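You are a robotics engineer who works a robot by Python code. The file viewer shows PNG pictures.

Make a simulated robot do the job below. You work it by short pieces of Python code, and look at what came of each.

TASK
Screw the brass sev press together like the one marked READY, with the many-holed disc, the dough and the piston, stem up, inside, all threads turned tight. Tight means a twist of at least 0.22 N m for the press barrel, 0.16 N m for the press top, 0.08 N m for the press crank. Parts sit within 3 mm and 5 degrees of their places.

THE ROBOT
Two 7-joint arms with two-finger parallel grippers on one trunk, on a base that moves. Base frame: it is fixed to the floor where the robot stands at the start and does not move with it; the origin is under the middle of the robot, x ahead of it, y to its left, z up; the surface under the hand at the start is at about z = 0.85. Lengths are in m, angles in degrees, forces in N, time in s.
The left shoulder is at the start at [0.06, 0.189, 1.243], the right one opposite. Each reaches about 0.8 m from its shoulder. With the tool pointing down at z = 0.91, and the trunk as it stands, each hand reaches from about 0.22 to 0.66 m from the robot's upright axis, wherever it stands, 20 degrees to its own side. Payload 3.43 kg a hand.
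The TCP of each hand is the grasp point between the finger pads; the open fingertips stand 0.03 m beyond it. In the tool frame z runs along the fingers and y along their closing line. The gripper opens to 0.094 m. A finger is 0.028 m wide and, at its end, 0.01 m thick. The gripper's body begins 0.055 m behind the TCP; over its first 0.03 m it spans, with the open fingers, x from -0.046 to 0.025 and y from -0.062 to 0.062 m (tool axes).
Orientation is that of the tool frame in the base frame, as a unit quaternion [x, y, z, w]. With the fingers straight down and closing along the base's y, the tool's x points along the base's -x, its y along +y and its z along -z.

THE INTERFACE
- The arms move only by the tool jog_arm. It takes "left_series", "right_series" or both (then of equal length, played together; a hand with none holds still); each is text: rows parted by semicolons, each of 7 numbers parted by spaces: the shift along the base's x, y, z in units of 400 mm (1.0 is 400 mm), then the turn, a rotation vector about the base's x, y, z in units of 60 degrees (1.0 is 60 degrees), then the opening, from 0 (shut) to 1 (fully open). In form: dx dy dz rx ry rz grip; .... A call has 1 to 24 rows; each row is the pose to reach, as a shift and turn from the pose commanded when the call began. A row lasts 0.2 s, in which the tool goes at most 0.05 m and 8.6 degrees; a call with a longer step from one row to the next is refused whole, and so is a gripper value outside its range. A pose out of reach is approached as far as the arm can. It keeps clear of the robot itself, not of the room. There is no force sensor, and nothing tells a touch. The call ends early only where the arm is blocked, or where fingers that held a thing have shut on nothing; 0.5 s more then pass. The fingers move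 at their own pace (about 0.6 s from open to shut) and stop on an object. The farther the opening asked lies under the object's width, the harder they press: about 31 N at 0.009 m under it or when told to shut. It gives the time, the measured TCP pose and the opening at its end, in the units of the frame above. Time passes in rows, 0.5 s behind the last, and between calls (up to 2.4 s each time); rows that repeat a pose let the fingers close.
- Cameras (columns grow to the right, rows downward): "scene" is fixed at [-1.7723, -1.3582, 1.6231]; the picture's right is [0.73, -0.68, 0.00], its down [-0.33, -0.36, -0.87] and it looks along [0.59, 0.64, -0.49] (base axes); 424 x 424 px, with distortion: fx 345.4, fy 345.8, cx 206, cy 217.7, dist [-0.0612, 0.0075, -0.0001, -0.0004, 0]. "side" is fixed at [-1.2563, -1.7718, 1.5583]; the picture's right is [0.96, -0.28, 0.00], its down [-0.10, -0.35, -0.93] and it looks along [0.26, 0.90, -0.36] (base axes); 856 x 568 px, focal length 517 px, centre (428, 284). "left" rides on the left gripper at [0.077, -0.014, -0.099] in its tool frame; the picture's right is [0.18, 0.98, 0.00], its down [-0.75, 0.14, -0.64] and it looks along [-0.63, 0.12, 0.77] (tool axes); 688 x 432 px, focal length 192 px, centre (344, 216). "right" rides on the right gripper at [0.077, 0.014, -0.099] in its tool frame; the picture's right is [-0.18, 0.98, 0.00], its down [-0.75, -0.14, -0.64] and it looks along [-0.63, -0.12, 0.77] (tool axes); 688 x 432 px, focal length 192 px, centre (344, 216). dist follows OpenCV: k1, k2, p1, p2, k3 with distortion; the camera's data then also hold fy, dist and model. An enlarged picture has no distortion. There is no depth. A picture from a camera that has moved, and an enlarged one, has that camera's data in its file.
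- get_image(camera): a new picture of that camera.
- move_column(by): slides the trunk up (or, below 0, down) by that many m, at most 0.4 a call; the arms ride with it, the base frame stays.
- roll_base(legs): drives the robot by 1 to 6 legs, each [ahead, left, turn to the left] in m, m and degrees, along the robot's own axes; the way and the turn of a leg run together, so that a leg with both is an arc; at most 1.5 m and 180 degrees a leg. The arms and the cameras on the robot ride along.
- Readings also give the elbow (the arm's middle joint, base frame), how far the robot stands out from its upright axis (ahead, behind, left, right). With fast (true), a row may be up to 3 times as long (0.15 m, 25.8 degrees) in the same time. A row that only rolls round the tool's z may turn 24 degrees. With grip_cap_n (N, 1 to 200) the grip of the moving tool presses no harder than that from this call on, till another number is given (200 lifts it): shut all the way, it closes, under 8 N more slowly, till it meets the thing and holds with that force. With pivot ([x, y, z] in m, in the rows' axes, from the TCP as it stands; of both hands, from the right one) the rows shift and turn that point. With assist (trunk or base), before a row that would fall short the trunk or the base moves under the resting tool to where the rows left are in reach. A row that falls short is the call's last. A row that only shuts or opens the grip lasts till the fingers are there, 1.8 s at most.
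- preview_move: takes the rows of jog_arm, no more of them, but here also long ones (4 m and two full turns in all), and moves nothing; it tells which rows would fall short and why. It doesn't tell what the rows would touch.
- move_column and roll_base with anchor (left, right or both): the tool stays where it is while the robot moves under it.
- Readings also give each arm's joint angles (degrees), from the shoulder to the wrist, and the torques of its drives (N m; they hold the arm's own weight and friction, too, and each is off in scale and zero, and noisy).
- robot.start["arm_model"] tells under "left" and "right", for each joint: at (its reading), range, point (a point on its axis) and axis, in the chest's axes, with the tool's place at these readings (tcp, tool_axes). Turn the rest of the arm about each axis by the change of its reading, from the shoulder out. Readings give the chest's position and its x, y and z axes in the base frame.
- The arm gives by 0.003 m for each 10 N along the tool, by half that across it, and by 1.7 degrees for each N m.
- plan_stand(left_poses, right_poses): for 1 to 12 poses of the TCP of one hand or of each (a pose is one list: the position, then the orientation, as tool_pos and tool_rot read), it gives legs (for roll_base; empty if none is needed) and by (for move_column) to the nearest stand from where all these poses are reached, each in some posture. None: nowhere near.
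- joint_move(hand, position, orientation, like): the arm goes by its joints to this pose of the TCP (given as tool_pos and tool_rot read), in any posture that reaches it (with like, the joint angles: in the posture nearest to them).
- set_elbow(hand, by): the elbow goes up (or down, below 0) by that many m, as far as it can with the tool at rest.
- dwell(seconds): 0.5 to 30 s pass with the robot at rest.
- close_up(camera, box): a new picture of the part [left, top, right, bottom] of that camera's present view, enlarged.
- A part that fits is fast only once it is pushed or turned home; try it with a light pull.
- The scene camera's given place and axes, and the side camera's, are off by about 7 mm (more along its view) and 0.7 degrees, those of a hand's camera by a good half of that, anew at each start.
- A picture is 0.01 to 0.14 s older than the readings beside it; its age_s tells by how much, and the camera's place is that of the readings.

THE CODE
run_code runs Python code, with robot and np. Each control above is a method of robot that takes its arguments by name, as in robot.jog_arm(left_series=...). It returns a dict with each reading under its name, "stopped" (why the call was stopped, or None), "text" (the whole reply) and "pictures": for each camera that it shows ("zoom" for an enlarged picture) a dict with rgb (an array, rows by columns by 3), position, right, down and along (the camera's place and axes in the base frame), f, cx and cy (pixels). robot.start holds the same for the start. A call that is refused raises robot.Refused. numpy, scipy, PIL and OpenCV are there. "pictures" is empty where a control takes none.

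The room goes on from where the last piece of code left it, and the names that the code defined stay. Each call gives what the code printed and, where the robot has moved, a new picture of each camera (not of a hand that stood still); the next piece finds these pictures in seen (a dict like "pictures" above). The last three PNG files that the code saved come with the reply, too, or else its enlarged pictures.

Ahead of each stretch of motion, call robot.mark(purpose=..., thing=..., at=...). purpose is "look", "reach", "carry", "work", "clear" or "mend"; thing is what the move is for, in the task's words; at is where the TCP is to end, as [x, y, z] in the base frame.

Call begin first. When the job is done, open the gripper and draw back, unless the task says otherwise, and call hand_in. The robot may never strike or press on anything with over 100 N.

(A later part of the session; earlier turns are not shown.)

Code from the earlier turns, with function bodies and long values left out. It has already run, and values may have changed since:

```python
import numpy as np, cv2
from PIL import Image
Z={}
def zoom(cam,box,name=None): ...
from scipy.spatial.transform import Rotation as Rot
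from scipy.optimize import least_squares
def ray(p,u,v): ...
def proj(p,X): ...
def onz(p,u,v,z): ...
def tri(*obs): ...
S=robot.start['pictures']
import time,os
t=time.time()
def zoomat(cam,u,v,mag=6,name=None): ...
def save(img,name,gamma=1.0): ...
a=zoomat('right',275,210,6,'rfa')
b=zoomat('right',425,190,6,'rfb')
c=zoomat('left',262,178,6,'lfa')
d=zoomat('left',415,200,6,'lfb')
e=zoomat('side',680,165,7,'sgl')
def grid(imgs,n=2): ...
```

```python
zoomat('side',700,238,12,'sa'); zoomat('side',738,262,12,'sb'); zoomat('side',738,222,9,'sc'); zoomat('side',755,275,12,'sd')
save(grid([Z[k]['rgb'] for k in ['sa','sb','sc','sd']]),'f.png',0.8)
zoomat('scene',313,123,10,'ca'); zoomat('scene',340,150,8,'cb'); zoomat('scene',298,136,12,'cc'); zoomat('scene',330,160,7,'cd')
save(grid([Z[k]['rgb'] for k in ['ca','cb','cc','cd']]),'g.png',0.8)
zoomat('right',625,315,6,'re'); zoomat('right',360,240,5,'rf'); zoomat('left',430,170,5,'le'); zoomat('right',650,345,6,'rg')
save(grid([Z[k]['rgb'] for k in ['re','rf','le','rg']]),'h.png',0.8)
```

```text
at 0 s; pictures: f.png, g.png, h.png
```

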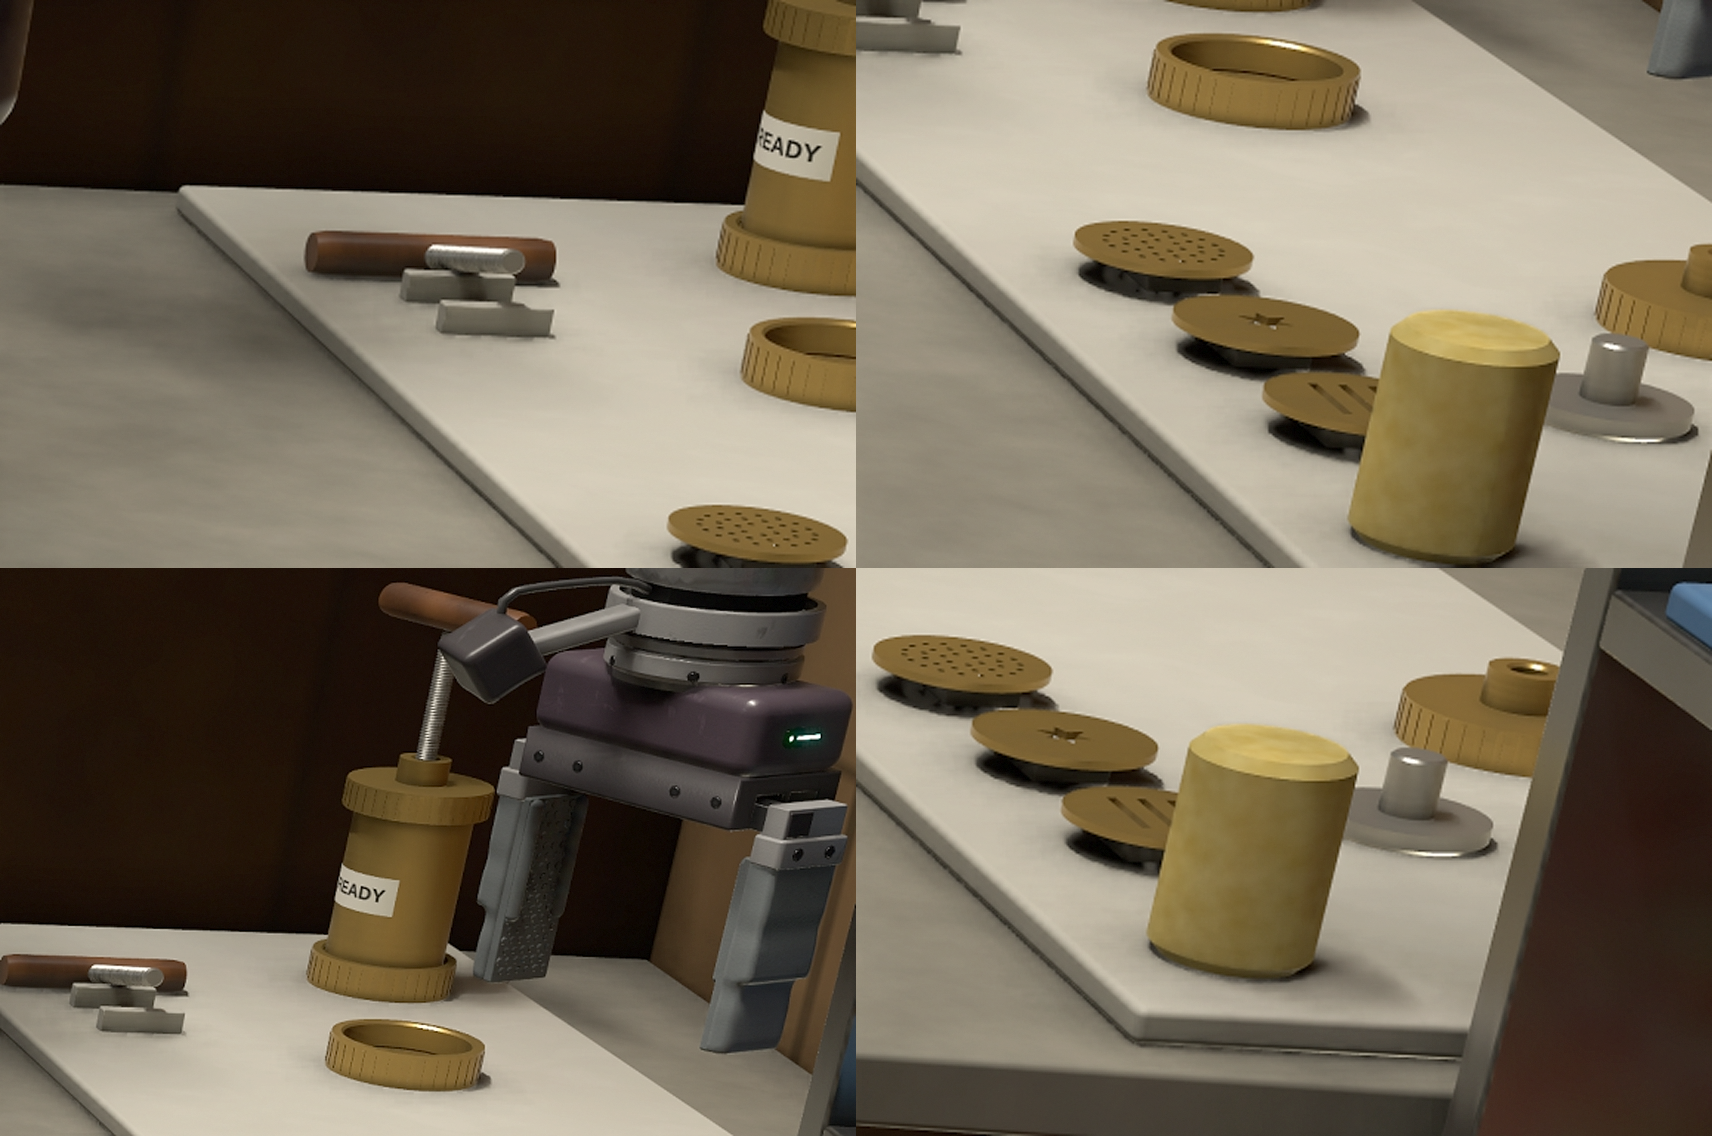

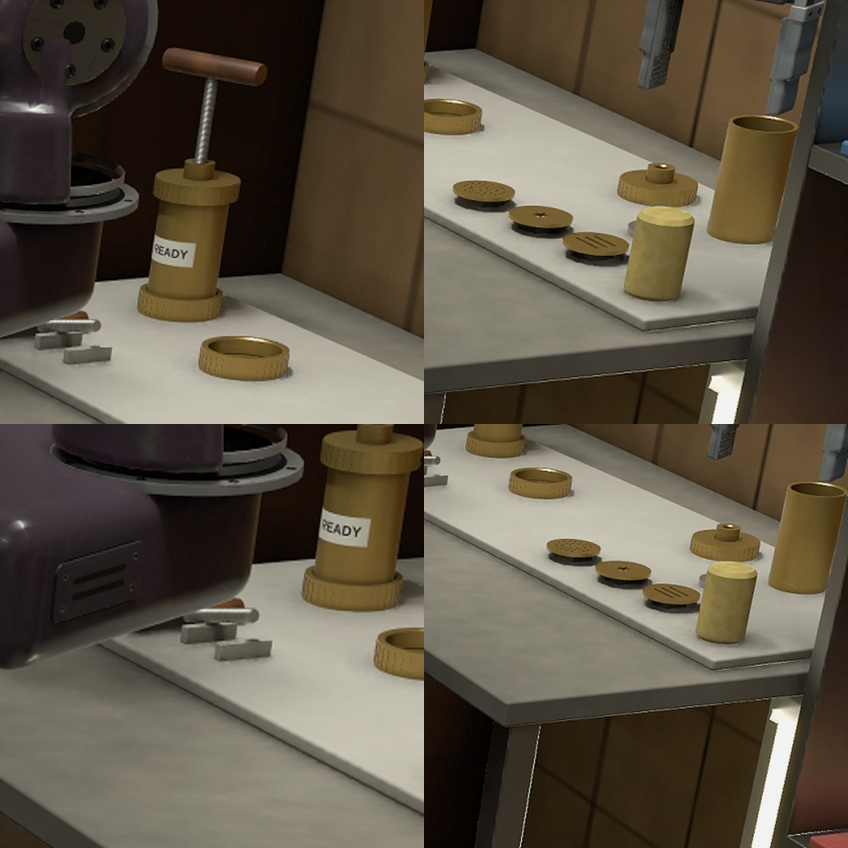

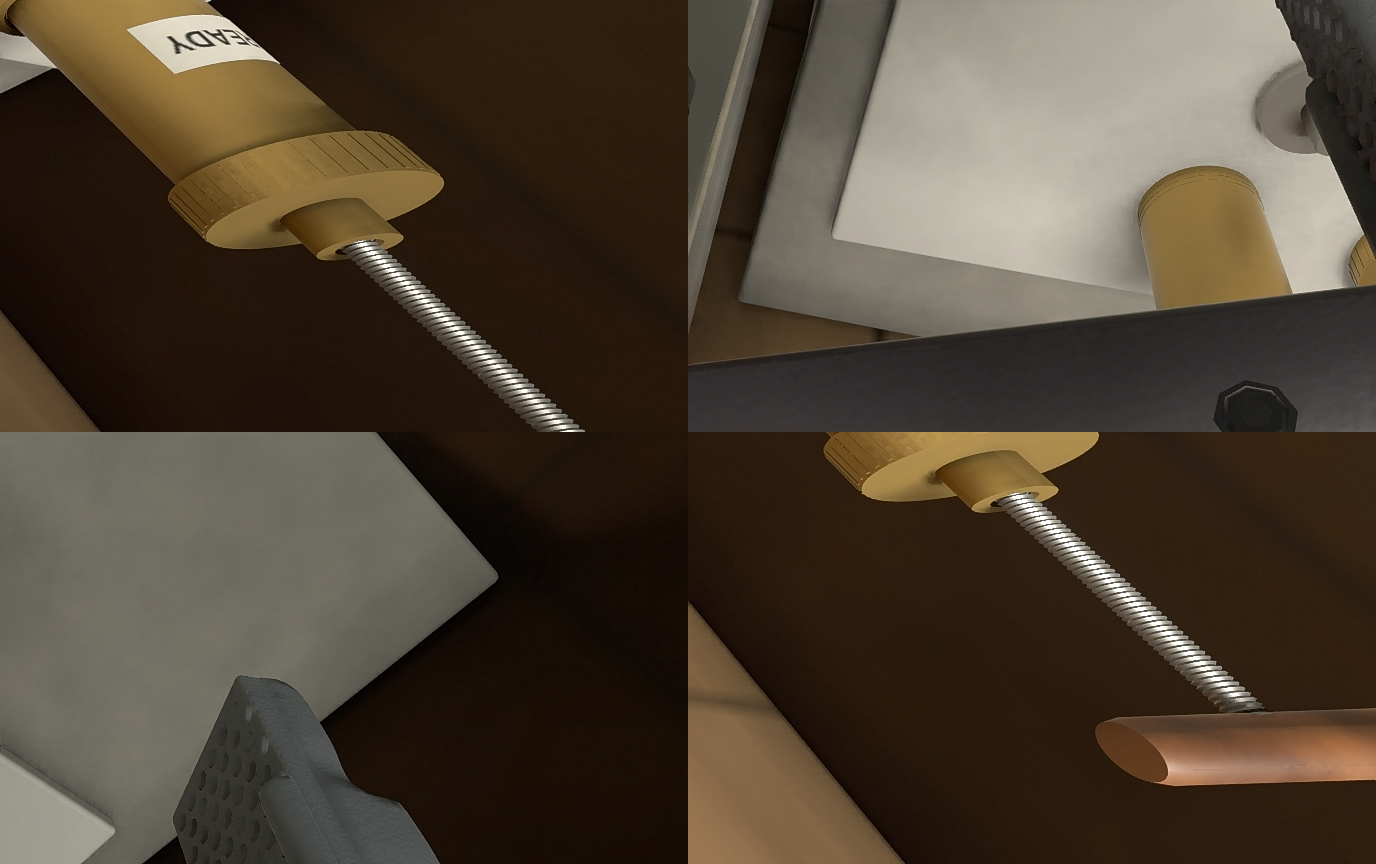

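```python
def camR(p):
    M=np.stack([p['right'],p['down'],p['along']],1); U,_,Vt=np.linalg.svd(M); return U@Vt
st=robot.start
for h in ['left','right']:
    Rt=Rot.from_quat(st[h+'_tool_rot']).as_matrix(); p=S[h]
    print(h,Rt.T@(p['position']-st[h+'_tool_pos'])); print((Rt.T@camR(p)).T)
# nominal mount
def nominal(h):
    s=1 if h=='right' else -1
    t=np.array([0.077,0.0145*s,-0.099])
    r=np.array([-0.1855*s,0.9826,0]); r/=np.linalg.norm(r)
    a=np.array([-0.6328,-0.1195*s,0.765]); a-=r*(a@r); a/=np.linalg.norm(a)
    return t,np.stack([r,np.cross(a,r),a],1)
camof=lambda k:{'r':'right','l':'left','s':'side','c':'scene'}[k[0]]
tobs=[('rfa','right','t+-',374,72),('rfa','right','t--',449,237),('rfb','right','t++',252,58),('rfb','right','t-+',245,252),
('lfa','left','t+-',438,60),('lfa','left','t--',445,263),('lfb','left','t++',307,69),('lfb','left','t-+',228,240),
('rsa','right','a-',189,241),('rsa','right','b-',488,211),('rsb','right','b+',151,236),('rsb','right','a+',530,197),
('lsa','left','a-',149,199),('lsa','left','b-',533,241),('lsb','left','b+',195,201),('lsb','left','a+',494,234),
('sc','right','a+',538,188),('sc','right','b+',578,198),('sc','right','b-',675,223),('sc','right','a-',716,234),
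('sc','right','t++',491,413),('sc','right','t-+',545,408),('sc','right','t+-',700,480),
('sgl','left','t+-',426,456),('sgl','left','b-',408,303),('sgl','left','a-',428,307),
('cb','right','t++',222,89),('cb','right','t-+',240,85),('cb','right','t+-',342,112)]
pobs={'matA':[('ra',254,61),('sd',284,449),('cb',221,320),('cd',292,237)],
'matB':[('ld',610,209),('sa',181,187),('le',114,399)],'matC':[('rf',145,237)],
'tabA':[('cd',85,281)],'tabB':[('le',499,146)],'tabC':[('rf',51,301)],'tabD':[('ca',283,274),('sc',649,390),('r1',369,260)],
'holed':[('rb',467,246),('lb',375,211),('sb',307,246),('cb',60,192)],
'star':[('rb',233,199),('la',263,170),('sb',409,320),('cb',116,215)],
'boss':[('lc',455,316),('sd',670,99),('cb',237,166)],
'stem':[('la',46,359),('sb',763,342)],
'ring':[('rc',254,149),('sb',400,57),('ca',244,346)],
'dough':[('rfb',96,124),('sb',619,329),('cb',241,214)],
'tip':[('ld',88,78),('rd',292,212),('sa',513,261),('ca',96,325),('cc',252,192)],
'hend':[('ld',349,83),('sa',312,252),('rd',555,126)],
'rboss':[('re',360,246),('sc',424,192),('ca',200,163)],
'lab1':[('re',127,27),('rc',486,310),('sa',830,181),('ca',192,268)],
'lab2':[('re',175,73),('sa',840,132),('ca',196,243)],
'rhend':[('rg',443,321),('ca',262,74)]}
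names=list(pobs); cams=['left','right','side','scene']
def corr(p,d):
    q=dict(p); R0=camR(p); R1=R0@Rot.from_rotvec(d[3:6]).as_matrix()
    q['position']=p['position']+R0@d[:3]; q['right'],q['down'],q['along']=R1.T; return q
def toolpt(n,g,w=0.094):
    sg={'+':1,'-':-1}
    if n[0]=='t': return np.array([sg[n[1]]*g[0],sg[n[2]]*(w/2+g[5]),0.03+g[6]])
    return np.array([g[1],sg[n[1]]*(g[2] if n[0]=='a' else g[3]),g[4]])
def unpack(x):
    D={c:x[6*i:6*i+6] for i,c in enumerate(cams)}; T={h:x[24+6*i:30+6*i] for i,h in enumerate(['left','right'])}
    return D,T,x[36:43],{n:x[43+3*i:46+3*i] for i,n in enumerate(names)}
def res(x,verbose=False):
    D,T,g,P=unpack(x); r=[]
    for k,h,n,u,v in tobs:
        Rt=Rot.from_rotvec(T[h][3:])*Rot.from_quat(st[h+'_tool_rot']); X=np.array(st[h+'_tool_pos'])+T[h][:3]+Rt.apply(toolpt(n,g))
        e=proj(corr(Z[k],D[camof(k)]),X)[0]-[u,v]; r+=list(e/(3 if n[0]=='t' else 1.2))
        if verbose: print(k,n,e.round(1),end=' | ')
    for n in names:
        for k,u,v in pobs[n]:
            e=proj(corr(Z[k],D[camof(k)]),P[n])[0]-[u,v]; r+=list(e/(3 if n[:3] in('mat','tab','rin','dou') else 1.5))
            if verbose: print(k,n,e.round(1),end=' | ')
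    for c in cams:
        s=(0.004,0.007) if c in('left','right') else (0.009,0.012)
        r+=list(D[c][:3]/s[0])+list(D[c][3:]/s[1])
    for h in T: r+=list(T[h][:3]/0.0008)+list(T[h][3:]/0.002)
    r+=[(g[0]-0.0135)/0.001,g[5]/0.0005,g[6]/0.0007]
    r+=[(P['matA'][2]-P[k][2])/0.0005 for k in('matB','matC')]+[(P['tabD'][2]-P[k][2])/0.0005 for k in('tabA','tabB','tabC')]+[(P['holed'][2]-P['star'][2])/0.0002,(P['matA'][2]-P['tabD'][2]-0.01)/0.003]
    return np.array(r)
x0=np.concatenate([np.zeros(36),[0.013,0.02,0.04,0.022,-0.065,0,0]]+[tri(*[(Z[k],u,v) for k,u,v in pobs[n]])[0] if len(pobs[n])>1 and n!='tabD' else onz(Z[pobs[n][0][0]],*pobs[n][0][1:],0.85) for n in names])
sol=least_squares(res,x0,x_scale=0.001,loss='soft_l1')
res(sol.x,True); D0,T0,G0,P0=unpack(sol.x)
sd=np.sqrt(np.diag(np.linalg.inv(sol.jac.T@sol.jac))); Ds,Ts,Gs,Ps=unpack(sd)
print()
for c in cams: print(c,D0[c][:3],np.degrees(D0[c][3:]),'sd',Ds[c][:3],np.degrees(Ds[c][3:]))
print(T0,G0)
for n in names: print(n,P0[n],Ps[n])
```

```text
left [ 0.0774 -0.0136 -0.097 ]
[[ 0.1851  0.9827 -0.0021]
 [-0.7514  0.1401 -0.6448]
 [-0.6334  0.121   0.7643]]
right [ 0.078   0.0151 -0.1004]
[[-0.1858  0.9826 -0.0016]
 [-0.7522 -0.1433 -0.6431]
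 [-0.6322 -0.1183  0.7658]]
rfa t+- [-0.6 -0.5] | rfa t-- [0.6 0.4] | rfb t++ [-0.2  1. ] | rfb t-+ [0.4 0.2] | lfa t+- [-0.2  0.2] | lfa t-- [-0.  -1.3] | lfb t++ [-1.  -0.5] | lfb t-+ [-0.6  0.1] | rsa a- [-0.   0.1] | rsa b- [-0.  -0.3] | rsb b+ [ 0.  -0.2] | rsb a+ [0.  0.3] | lsa a- [-0.1 -0.3] | lsa b- [0.2 0.5] | lsb b+ [ 0.2 -0.2] | lsb a+ [-0.2  0.1] | sc a+ [0.7 0. ] | sc b+ [-0.5  0.1] | sc b- [-0.2  0.3] | sc a- [0.2 0. ] | sc t++ [-0.3  0.5] | sc t-+ [0.2 0. ] | sc t+- [-0.5 -0.7] | sgl t+- [-0.4 -0.5] | sgl b- [ 0.  -0.2] | sgl a- [-0.  -0.1] | cb t++ [2.1 0.1] | cb t-+ [ 0.8 -2.1] | cb t+- [-1.5  1.3] | ra matA [-0.5 -0.1] | sd matA [ 0.6 -2.4] | cb matA [-0.2  1.6] | cd matA [-1.8  1. ] | ld matB [ 0.9 -0.2] | sa matB [0.7 1.3] | le matB [ 0.1 -0.1] | rf matC [ 0. -0.] | cd tabA [0. 0.] | le tabB [-0. -0.] | rf tabC [ 0. -0.] | ca tabD [-1.2 -0.8] | sc tabD [-0.2  0.4] | r1 tabD [-2.5  1. ] | rb holed [-0.7 -1.2] | lb holed [-0.8  2. ] | sb holed [-1.4 -0.6] | cb holed [-0.8 -2.6] | rb star [0.1 0.2] | la star [ 0.4 -0.4] | sb star [0.2 0.6] | cb star [ 0.5 -0.1] | lc boss [ 0.1 -0.2] | sd boss [ 0.3 -0.2] | cb boss [-0.5  0.4] | la stem [ 0.2 -0.4] | sb stem [ 0.3 -0.3] | rc ring [-0.1  0.6] | sb ring [-0.7 -0.1] | ca ring [0.7 0.8] | rfb dough [-0.2  0.4] | sb dough [-0.8  0.5] | cb dough [ 0.7 -1. ] | ld tip [ 0.2 -0.5] | rd tip [0.8 1.1] | sa tip [0.3 1.4] | ca tip [-0.2  0.8] | cc tip [0.8 0.1] | ld hend [-0.1  0.3] | sa hend [ 0.  -0.3] | rd hend [-0.1 -0.5] | re rboss [-0.  -1.4] | sc rboss [ 0.8 -1.5] | ca rboss [-0.4 -0.6] | re lab1 [-0.6  0.8] | rc lab1 [ 0.4 -0.2] | sa lab1 [-0.7  0.4] | ca lab1 [ 0.5 -0.4] | re lab2 [0.1 0. ] | sa lab2 [0.1 0. ] | ca lab2 [0.1 0.2] | rg rhend [-0.   0.2] | ca rhend [-0.1  0.6] | 
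left [-0.0002  0.0039  0.0019] [-0.507   0.0549 -0.1693] sd [0.0008 0.0011 0.0012] [0.2262 0.1259 0.0906]
right [-0.0019 -0.0026  0.0031] [ 0.4774  0.0784 -0.1507] sd [0.0008 0.001  0.0012] [0.1996 0.0938 0.0798]
side [-0.0012  0.0014  0.0019] [ 0.0185 -0.2806  0.2943] sd [0.0052 0.0044 0.0047] [0.0763 0.1146 0.1802]
scene [ 0.0021 -0.0016  0.0025] [0.4456 0.2004 0.1574] sd [0.007  0.0064 0.007 ] [0.1216 0.1578 0.2527]
{'left': array([ 0.0003, -0.    , -0.0003,  0.0007, -0.0002,  0.0006]), 'right': array([-0.0005,  0.    ,  0.0005, -0.0006,  0.0003,  0.0006])} [ 0.0136  0.0241  0.0395  0.0217 -0.0639  0.0008 -0.0001]
matA [ 0.3175 -0.4172  0.8593] [0.0013 0.001  0.0017]
matB [0.6724 0.3197 0.8594] [0.0023 0.0019 0.0017]
matC [ 0.5749 -0.5403  0.8593] [0.0031 0.002  0.0018]
tabA [ 0.1008 -0.3336  0.8498] [0.0102 0.0063 0.0031]
tabB [0.5199 0.4401 0.8498] [0.002  0.003  0.0031]
tabC [ 0.6241 -0.606   0.8498] [0.0045 0.0028 0.0031]
tabD [1.0367 0.1597 0.8498] [0.0096 0.0071 0.003 ]
holed [ 0.4986 -0.1605  0.8745] [0.0013 0.0008 0.0013]
star [ 0.4678 -0.2356  0.8745] [0.0013 0.0008 0.0013]
boss [ 0.6341 -0.2601  0.89  ] [0.0015 0.001  0.0016]
stem [ 0.5262 -0.3168  0.8879] [0.0014 0.001  0.0015]
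ring [ 0.6977 -0.0018  0.8802] [0.0051 0.0042 0.0028]
dough [ 0.3779 -0.3892  0.9314] [0.0014 0.001  0.0017]
tip [0.6262 0.0919 0.892 ] [0.0015 0.001  0.0015]
hend [0.6233 0.1907 0.8701] [0.0016 0.0012 0.0016]
rboss [0.8142 0.1291 0.9866] [0.0056 0.0049 0.0023]
lab1 [0.793  0.1093 0.9066] [0.0044 0.0037 0.0023]
lab2 [0.7934 0.1096 0.9268] [0.0046 0.004  0.0023]
rhend [0.8115 0.0833 1.0646] [0.0062 0.0053 0.0021]
at 0 s; pictures: none, as the robot has not moved
```

```python
from scipy.ndimage import map_coordinates, gaussian_filter
DC={c:D0[c].copy() for c in cams}
def C(k): 
    q=corr(Z[k],DC[camof(k)]); q['key']=k; return q
def frame_of(P):
    Rm=Rot.from_rotvec([P.get('ax',0),P.get('ay',0),0]).as_matrix()
    if 'R0' in P: Rm=P['R0']@Rm
    return np.array([P['x'],P['y'],P['z']]),Rm
def val(P,e): return eval(e,{},P) if isinstance(e,str) else e
def feat_pts(p,P,f):
    # f=('c',r,z,a0,a1): arc, angle 0 = toward the camera ; ('s',r,z0,z1,side): silhouette line
    o,Rm=frame_of(P); c=Rm.T@(p['position']-o); az=np.arctan2(c[1],c[0]); r=val(P,f[1])
    if f[0]=='c':
        n=max(6,int(abs(f[4]-f[3])/5)); a=az+np.radians(np.linspace(f[3],f[4],n)); z=val(P,f[2])
        X=np.stack([r*np.cos(a),r*np.sin(a),np.full(n,z)],1); T=np.stack([-np.sin(a),np.cos(a),0*a],1)
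    else:
        a=az+f[4]*np.arccos(min(1,r/np.hypot(c[0],c[1]))); n=14; z=np.linspace(val(P,f[2]),val(P,f[3]),n)
        X=np.stack([np.full(n,r*np.cos(a)),np.full(n,r*np.sin(a)),z],1); T=np.tile([0,0,1.],(n,1))
    uv=proj(p,o+X@Rm.T); t=proj(p,o+(X+1e-5*T)@Rm.T)-uv; t/=np.linalg.norm(t,axis=1)[:,None]
    return uv,np.stack([-t[:,1],t[:,0]],1)
def find_edges(p,uv,nr,w,thr=2.5):
    if 'sm' not in p: p['sm']=[gaussian_filter(255*(p['rgb'][...,i]/255.)**0.7,0.9) for i in range(3)]
    s=np.arange(-w-1,w+1.01,0.25); Q=uv[:,None]+nr[:,None]*s[None,:,None]
    I=np.stack([map_coordinates(im,[Q[...,1]-0.5,Q[...,0]-0.5],order=1,mode='nearest') for im in p['sm']],-1)
    g=np.linalg.norm(I[:,8:]-I[:,:-8],axis=-1)/2; s=s[4:-4]
    k=(g*np.exp(-0.5*(s/w)**2*0.5)).argmax(1); H,W=p['rgb'].shape[:2]
    ok=(g.max(1)>thr)&(k>0)&(k<len(s)-1)&(uv[:,0]>3)&(uv[:,0]<W-3)&(uv[:,1]>3)&(uv[:,1]<H-3)
    if 'mask' in p: ok&=map_coordinates(p['mask'],[uv[:,1],uv[:,0]],order=0,mode='nearest')>0
    return uv+nr*s[k][:,None],ok
def fit(P,free,views,ws=(12,8,5,3,3),prior=None,quiet=False):
    P=dict(P)
    for w in ws:
        E=[]
        for p,fs in views:
            for f in fs:
                uv,nr=feat_pts(p,P,f); e,ok=find_edges(p,uv,nr,w); E.append((p,f,e,ok))
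        def rs(x):
            Q=dict(P); Q.update(zip(free,x)); r=[]
            for p,f,e,ok in E:
                uv,nr=feat_pts(p,Q,f); r.append(((uv-e)*nr).sum(1)[ok])
            r.append((x-np.array([P[k] for k in free]))/0.02)
            if prior: r.append([(Q[k]-m)/s for k,(m,s) in prior.items()])
            return np.concatenate(r)
        s=least_squares(rs,[P[k] for k in free],x_scale=0.001,loss='cauchy',f_scale=max(0.7,w/5)); P.update(zip(free,map(float,s.x)))
    sd=np.sqrt(np.diag(np.linalg.pinv(s.jac.T@s.jac)))
    if not quiet: print(' '.join(f'{k}={P[k]:.4f}({d*1000:.1f})' for k,d in zip(free,sd)),'n',len(s.fun),'med',np.median(abs(s.fun)).round(2))
    return P
def draw(P,views,gamma=0.75,crop=True,size=450):
    out=[]
    for p,fs in views:
        im=np.ascontiguousarray((255*(p['rgb']/255.)**gamma).astype(np.uint8)); U=np.vstack([feat_pts(p,P,f)[0] for f in fs]); H,W=im.shape[:2]
        if crop:
            lo=np.clip(U.min(0)-25,0,[W-20,H-20]).astype(int); hi=np.clip(U.max(0)+25,lo+10,[W,H]).astype(int)
        else: lo=np.array([0,0]); hi=np.array([W,H])
        im=im[lo[1]:hi[1],lo[0]:hi[0]]; k=size/max(im.shape[:2]); im=cv2.resize(im,None,fx=k,fy=k,interpolation=cv2.INTER_CUBIC)
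        for q in (U-lo)*k-0.5:
            if abs(q).max()<5000: cv2.circle(im,(int(q[0]*16),int(q[1]*16)),16,(255,0,0),-1,cv2.LINE_AA,4)
        out.append(im)
    return out
ZM=0.8597
def cyl(r,z0,z1,top=True,bot=True):
    f=[('s',r,z0,z1,1),('s',r,z0,z1,-1)]
    if top: f.append(('c',r,z1,-180,175))
    if bot: f.append(('c',r,z0,-75,75))
    return f
ims=[]
fs=[('c','r',0,95,265),('c','r','-t',-80,80),('c','r',0,-80,80)]
v=[(C(k),fs) for k in ['rb','lb','sb']]
disc=fit(dict(x=0.4986,y=-0.1605,z=0.8745,r=0.03,t=0.003),['x','y','z','r','t'],v,ws=(6,3,2,2)); ims+=draw(disc,v)
fs=[('c','R',0,95,265),('c','R','-h',-80,80),('c','R',0,-80,80),('c','ri',0,-180,175),('s','R','-h',0,1),('s','R','-h',0,-1)]
v=[(C(k),fs) for k in ['rc','sb']]+[(C('ld'),[('c','R','-h',-80,80),('c','R',0,-70,70),('c','ri',0,-70,70)])]
ring=fit(dict(x=0.6977,y=-0.0018,z=0.8802,R=0.037,ri=0.033,h=0.02),['x','y','z','R','ri','h'],v,ws=(8,5,3,2,2)); ims+=draw(ring,v)
fs=[('c','R',0,95,265),('c','R','-h',-80,80),('c','R',0,-80,80),('c','rb','hb',-180,175),('c','rh','hb',-180,175)]
v=[(C(k),fs) for k in ['lc','sd','cb']]
top=fit(dict(x=0.6341,y=-0.2601,z=0.877,R=0.037,rb=0.013,rh=0.0065,hb=0.013,h=0.017),['x','y','z','R','rb','rh','hb','h'],v,ws=(8,5,3,2,2)); ims+=draw(top,v)
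save(grid(ims,3),'f.png'); ims=[]
fs=[('s','r','-h+0.005','-0.005',1),('s','r','-h+0.005','-0.005',-1),('c','r','-c',-80,80),('c','rt',0,-180,175),('c','r','-h+c',-60,60)]
v=[(C(k),fs) for k in ['ra','sd','cb']]
dough=fit(dict(x=0.3779,y=-0.3892,z=0.9314,r=0.026,rt=0.0225,c=0.004,h=0.072),['x','y','z','r','rt','c','h'],v,ws=(8,5,3,2,2)); ims+=draw(dough,v)
b=tri((C('cb'),338,123),(C('cb'),338.1,123.1)) if 0 else onz(C('cb'),320,230,ZM); print(b, onz(C('rf'),512,215,ZM))
b=onz(C('rf'),512,215,ZM)
v=[(C('rf'),[('s','r',0.002,0.04,1),('s','r',0.002,0.04,-1),('c','r',0.001,-70,70)]),(C('lc'),[('s','r',0.002,0.06,1),('s','r',0.002,0.06,-1),('c','r',0.001,-70,70)]),(C('cb'),cyl('r',0.001,'h')+[('c','ri','h',-180,175)])]
barrel=fit(dict(x=b[0],y=b[1],z=ZM,r=0.031,ri=0.028,h=0.11),['x','y','r','ri','h'],v,ws=(14,8,5,3,2,2)); ims+=draw(barrel,v)
fs=[('c','r','t',-140,140),('c','r',0.001,-70,70),('s','rs','t','h-0.002',1),('s','rs','t','h-0.002',-1),('c','rs-0.001','h',100,260),('c','rs','t',-80,80)]
v=[(C(k),fs) for k in ['la','sd']]
piston=fit(dict(x=0.5262,y=-0.3168,z=ZM,r=0.027,rs=0.009,t=0.006,h=0.028),['x','y','r','rs','t','h'],v,ws=(8,5,3,2,2)); ims+=draw(piston,v)
save(grid(ims,3),'g.png')
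```

```text
x=0.4992(0.1) y=-0.1602(0.1) z=0.8737(0.1) r=0.0288(0.1) t=0.0020(0.1) n 196 med 0.5
x=0.7017(0.2) y=0.0006(0.2) z=0.8786(0.1) R=0.0342(0.1) ri=0.0340(0.1) h=0.0179(0.1) n 361 med 0.25
x=0.6354(0.1) y=-0.2610(0.1) z=0.8764(0.1) R=0.0340(0.1) rb=0.0120(0.1) rh=0.0064(0.1) hb=0.0129(0.1) h=0.0150(0.1) n 567 med 0.25
x=0.3774(0.1) y=-0.3904(0.1) z=0.9303(0.1) r=0.0227(0.1) rt=0.0224(0.1) c=0.0026(0.1) h=0.0701(0.3) n 299 med 0.41
[ 0.605  -0.3611  0.8597] [ 0.5914 -0.3657  0.8597]
x=0.5852(0.1) y=-0.3672(0.1) r=0.0274(0.1) ri=0.0204(0.6) h=0.1019(0.2) n 246 med 0.5
x=0.5270(0.1) y=-0.3169(0.1) r=0.0276(0.2) rs=0.0080(0.0) t=0.0063(0.1) h=0.0288(0.1) n 203 med 0.43
at 0 s; pictures: f.png, g.png
```

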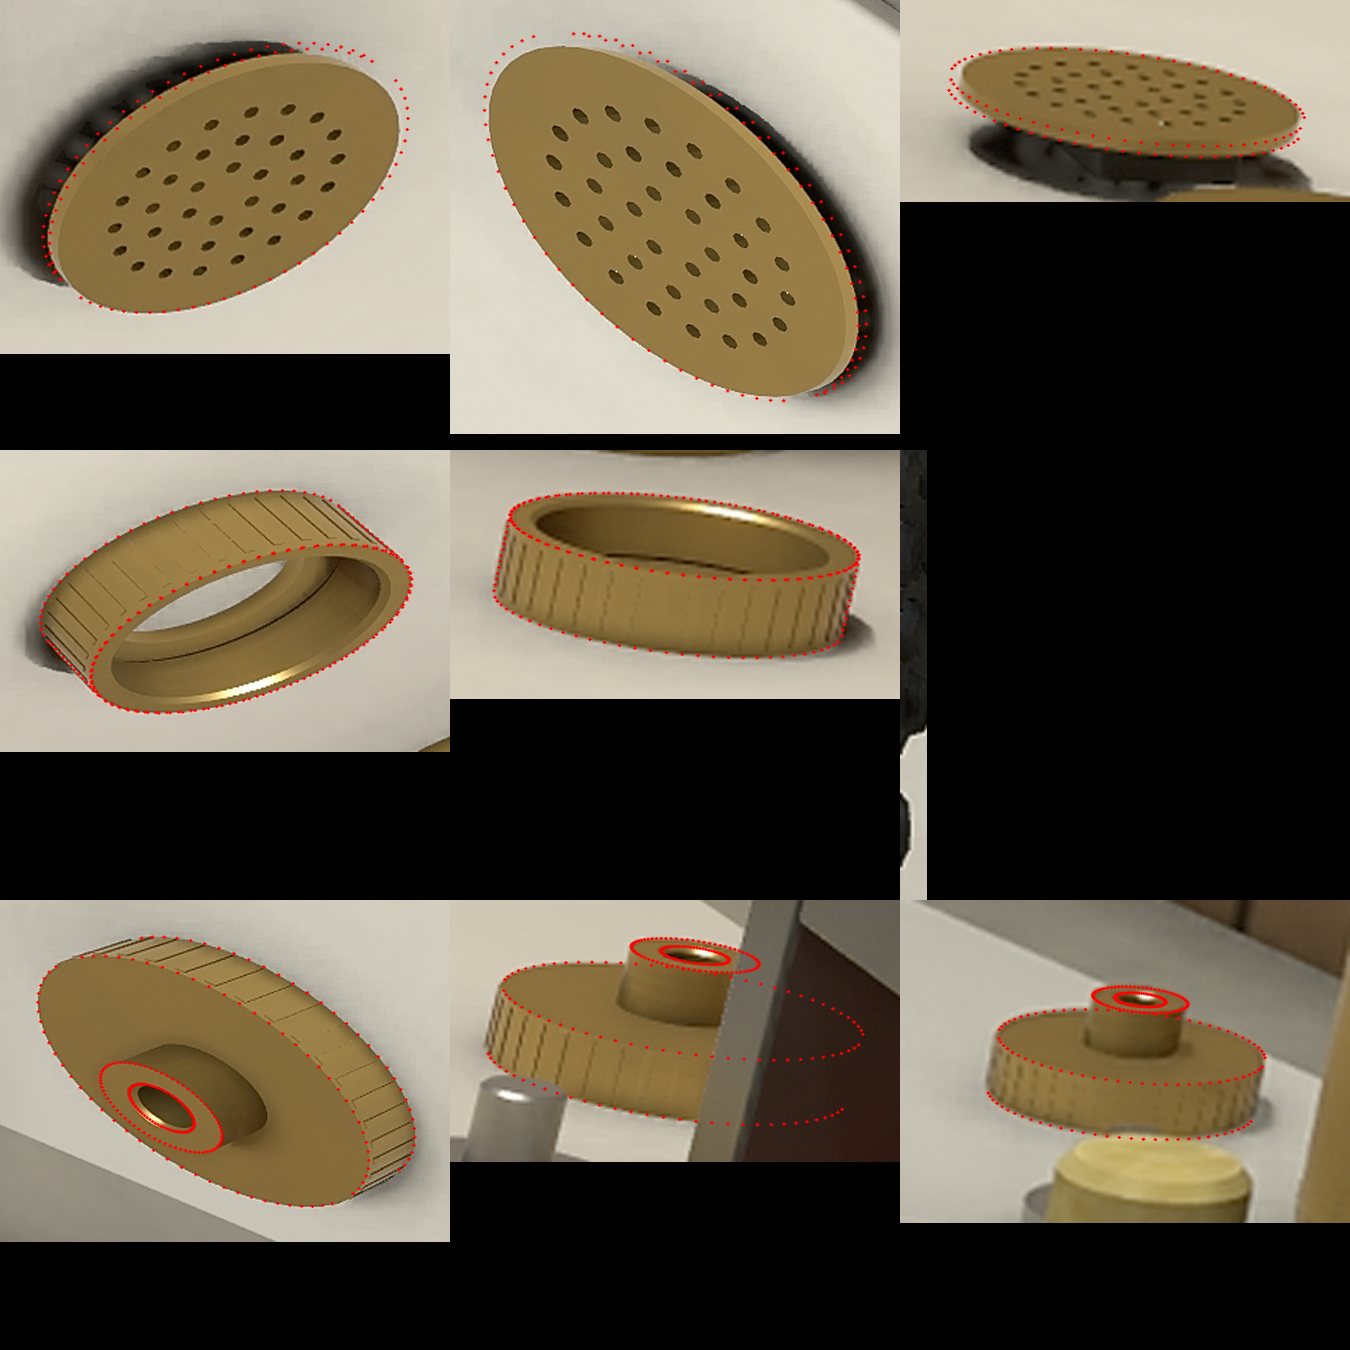

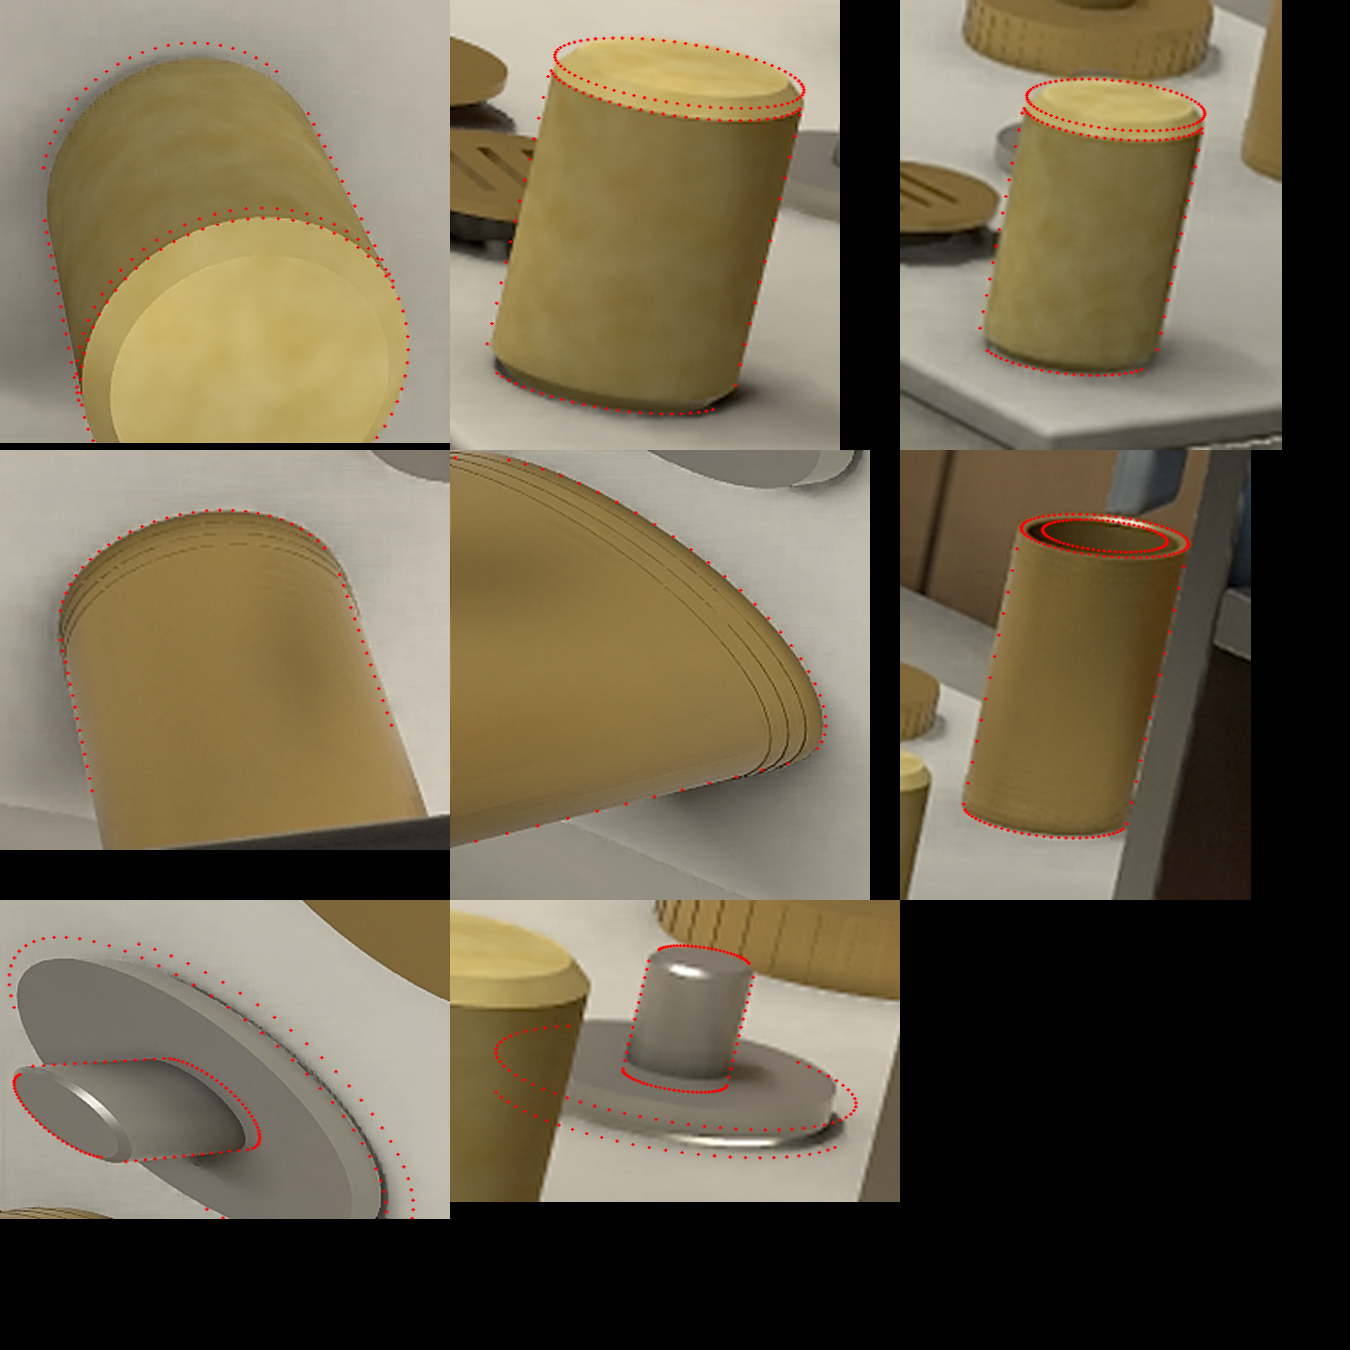

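```python
def chans(p,mode):
    key='sm'+mode
    if key not in p:
        a=p['rgb'].astype(float)
        if mode=='l': p[key]=[gaussian_filter(255*(a[...,i]/255.)**0.7,0.9) for i in range(3)]
        else:
            a=np.stack([gaussian_filter(a[...,i],0.9) for i in range(3)],-1); p[key]=[2*(a[...,0]-1.1*a[...,2])]
    return p[key]
def find_edges(p,uv,nr,w,mode='l',thr=2.5):
    s=np.arange(-w-1,w+1.01,0.25); Q=uv[:,None]+nr[:,None]*s[None,:,None]
    I=np.stack([map_coordinates(im,[Q[...,1]-0.5,Q[...,0]-0.5],order=1,mode='nearest') for im in chans(p,mode)],-1)
    g=np.linalg.norm(I[:,8:]-I[:,:-8],axis=-1)/2; s=s[4:-4]
    k=(g*np.exp(-0.5*(s/w)**2*0.5)).argmax(1); H,W=p['rgb'].shape[:2]
    ok=(g.max(1)>thr)&(k>0)&(k<len(s)-1)&(uv[:,0]>3)&(uv[:,0]<W-3)&(uv[:,1]>3)&(uv[:,1]<H-3)
    if 'mask' in p: ok&=map_coordinates(p['mask'],[uv[:,1],uv[:,0]],order=0,mode='nearest')>0
    return uv+nr*s[k][:,None],ok
def fit(P,free,views,ws=(12,8,5,3,3),prior=None,quiet=False,mode='l'):
    P=dict(P)
    for w in ws:
        E=[]
        for p,fs in views:
            for f in fs:
                uv,nr=feat_pts(p,P,f); e,ok=find_edges(p,uv,nr,w,f[5] if len(f)>5 else mode); E.append((p,f,e,ok))
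        def rs(x):
            Q=dict(P); Q.update(zip(free,x)); r=[]
            for p,f,e,ok in E:
                uv,nr=feat_pts(p,Q,f); r.append(((uv-e)*nr).sum(1)[ok])
            r.append((x-np.array([P[k] for k in free]))/0.02)
            if prior: r.append([(Q[k]-m)/s for k,(m,s) in prior.items()])
            return np.concatenate(r)
        s=least_squares(rs,[P[k] for k in free],x_scale=0.001,loss='cauchy',f_scale=max(0.7,w/5)); P.update(zip(free,map(float,s.x)))
    sd=np.sqrt(np.diag(np.linalg.pinv(s.jac.T@s.jac)))
    if not quiet: print(' '.join(f'{k}={P[k]:.4f}({d*1000:.1f})' for k,d in zip(free,sd)),'n',len(s.fun),'med',np.median(abs(s.fun)).round(2))
    return P
ims=[]
fs=[('c','r',0,95,265),('c','r','-t',-80,80)]
v=[(C(k),fs) for k in ['rb','lb','sb']]
disc=fit(dict(x=0.4986,y=-0.1605,z=0.8745,r=0.027,t=0.003),['x','y','z','r','t'],v,ws=(6,3,2,2),mode='c'); ims+=draw(disc,v)
fs=[('s','r','-h+0.005','-0.005',1),('s','r','-h+0.005','-0.005',-1),('c','r','-c',-80,80),('c','rt',0,-80,80)]
v=[(C(k),fs) for k in ['ra','sd']]
dough=fit(dict(x=0.3779,y=-0.3892,z=0.9314,r=0.0223,rt=0.019,c=0.0035,h=0.072),['x','y','z','r','rt','c'],v,ws=(4,3,2,2)); ims+=draw(dough,v)
fs=[('c','r','t',-140,140),('s','rs','t','h-0.002',1),('s','rs','t','h-0.002',-1),('c','rs-0.001','h',100,260),('c','rs','t',-80,80)]
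v=[(C(k),fs) for k in ['la','sd']]
piston=fit(dict(x=0.527,y=-0.3169,z=ZM,r=0.0238,rs=0.008,t=0.008,h=0.0288),['x','y','r','rs','t','h'],v,ws=(5,3,2,2)); ims+=draw(piston,v)
v=[(C('rc'),[('c','ri','-c',110,250),('c','ri','-d1',150,210),('c','rh','-h',165,195)])]
ring.update(ri=0.0285,c=0.002,d1=0.013,rh=0.022); ims+=draw(ring,v)
fs=[('c','R',0,-80,80),('c','R','h1',-80,80),('s','r',0.025,0.09,1),('s','r',0.025,0.09,-1),('c','R','h2',-80,80),('c','R','h3',-130,130),('c','rb','h4',-130,130),('s','rs','h4+0.005','h4+0.05',1),('s','rs','h4+0.005','h4+0.05',-1)]
v=[(C(k),fs) for k in ['sc','ca','rc','re']]+[(C('ld'),fs[:2])]
ready=fit(dict(x=0.8142,y=0.1291,z=0.8605,R=0.034,r=0.0275,h1=0.018,h2=0.098,h3=0.113,h4=0.126,rb=0.012,rs=0.0048),['x','y','z','R','r','h1','h2','h3','h4','rb','rs'],v,ws=(8,5,3,2,2)); 
save(grid(ims,3),'f.png'); save(grid(draw(ready,v),3),'g.png')
# handle height of READY
for k,u,vv in [('ca',212,66),('ca',211,79),('rg',557,280)]:
    o,d=ray(C(k),u,vv); t=((np.array([ready['x'],ready['y']])-o[:2])@d[:2])/(d[:2]@d[:2]); print(k,o+t*d)
print('far handle end',tri((C('ld'),237,222),(C('sa'),549,260),(C('rd'),258,292)))
print('rest1',tri((C('ld'),143,28),(C('sa'),442,308)), 'far',tri((C('rd'),182,214),(C('sa'),554,310)))
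```

```text
x=0.4998(0.0) y=-0.1606(0.0) z=0.8746(0.1) r=0.0274(0.1) t=0.0032(0.1) n 203 med 0.26
x=0.3786(0.1) y=-0.3899(0.0) z=0.9313(0.1) r=0.0225(0.0) rt=0.0189(0.1) c=0.0040(0.1) n 179 med 0.24
x=0.5269(0.0) y=-0.3170(0.1) r=0.0243(0.1) rs=0.0080(0.0) t=0.0087(0.1) h=0.0288(0.1) n 258 med 0.26
x=0.8162(0.1) y=0.1302(0.1) z=0.8612(0.1) R=0.0340(0.1) r=0.0281(0.1) h1=0.0182(0.1) h2=0.0974(0.1) h3=0.1125(0.1) h4=0.1255(0.1) rb=0.0121(0.1) rs=0.0047(0.1) n 841 med 0.26
ca [0.8155 0.1314 1.064 ]
ca [0.8158 0.1308 1.0536]
rg [0.8162 0.1302 1.0543]
far handle end (array([0.7051, 0.1525, 0.8692]), [0.0009, 0.0007, 0.0007])
rest1 (array([0.6132, 0.1085, 0.8703]), [0.0006, 0.0006]) far (array([0.6459, 0.0876, 0.8723]), [0.0002, 0.0002])
at 0 s; pictures: f.png, g.png
```

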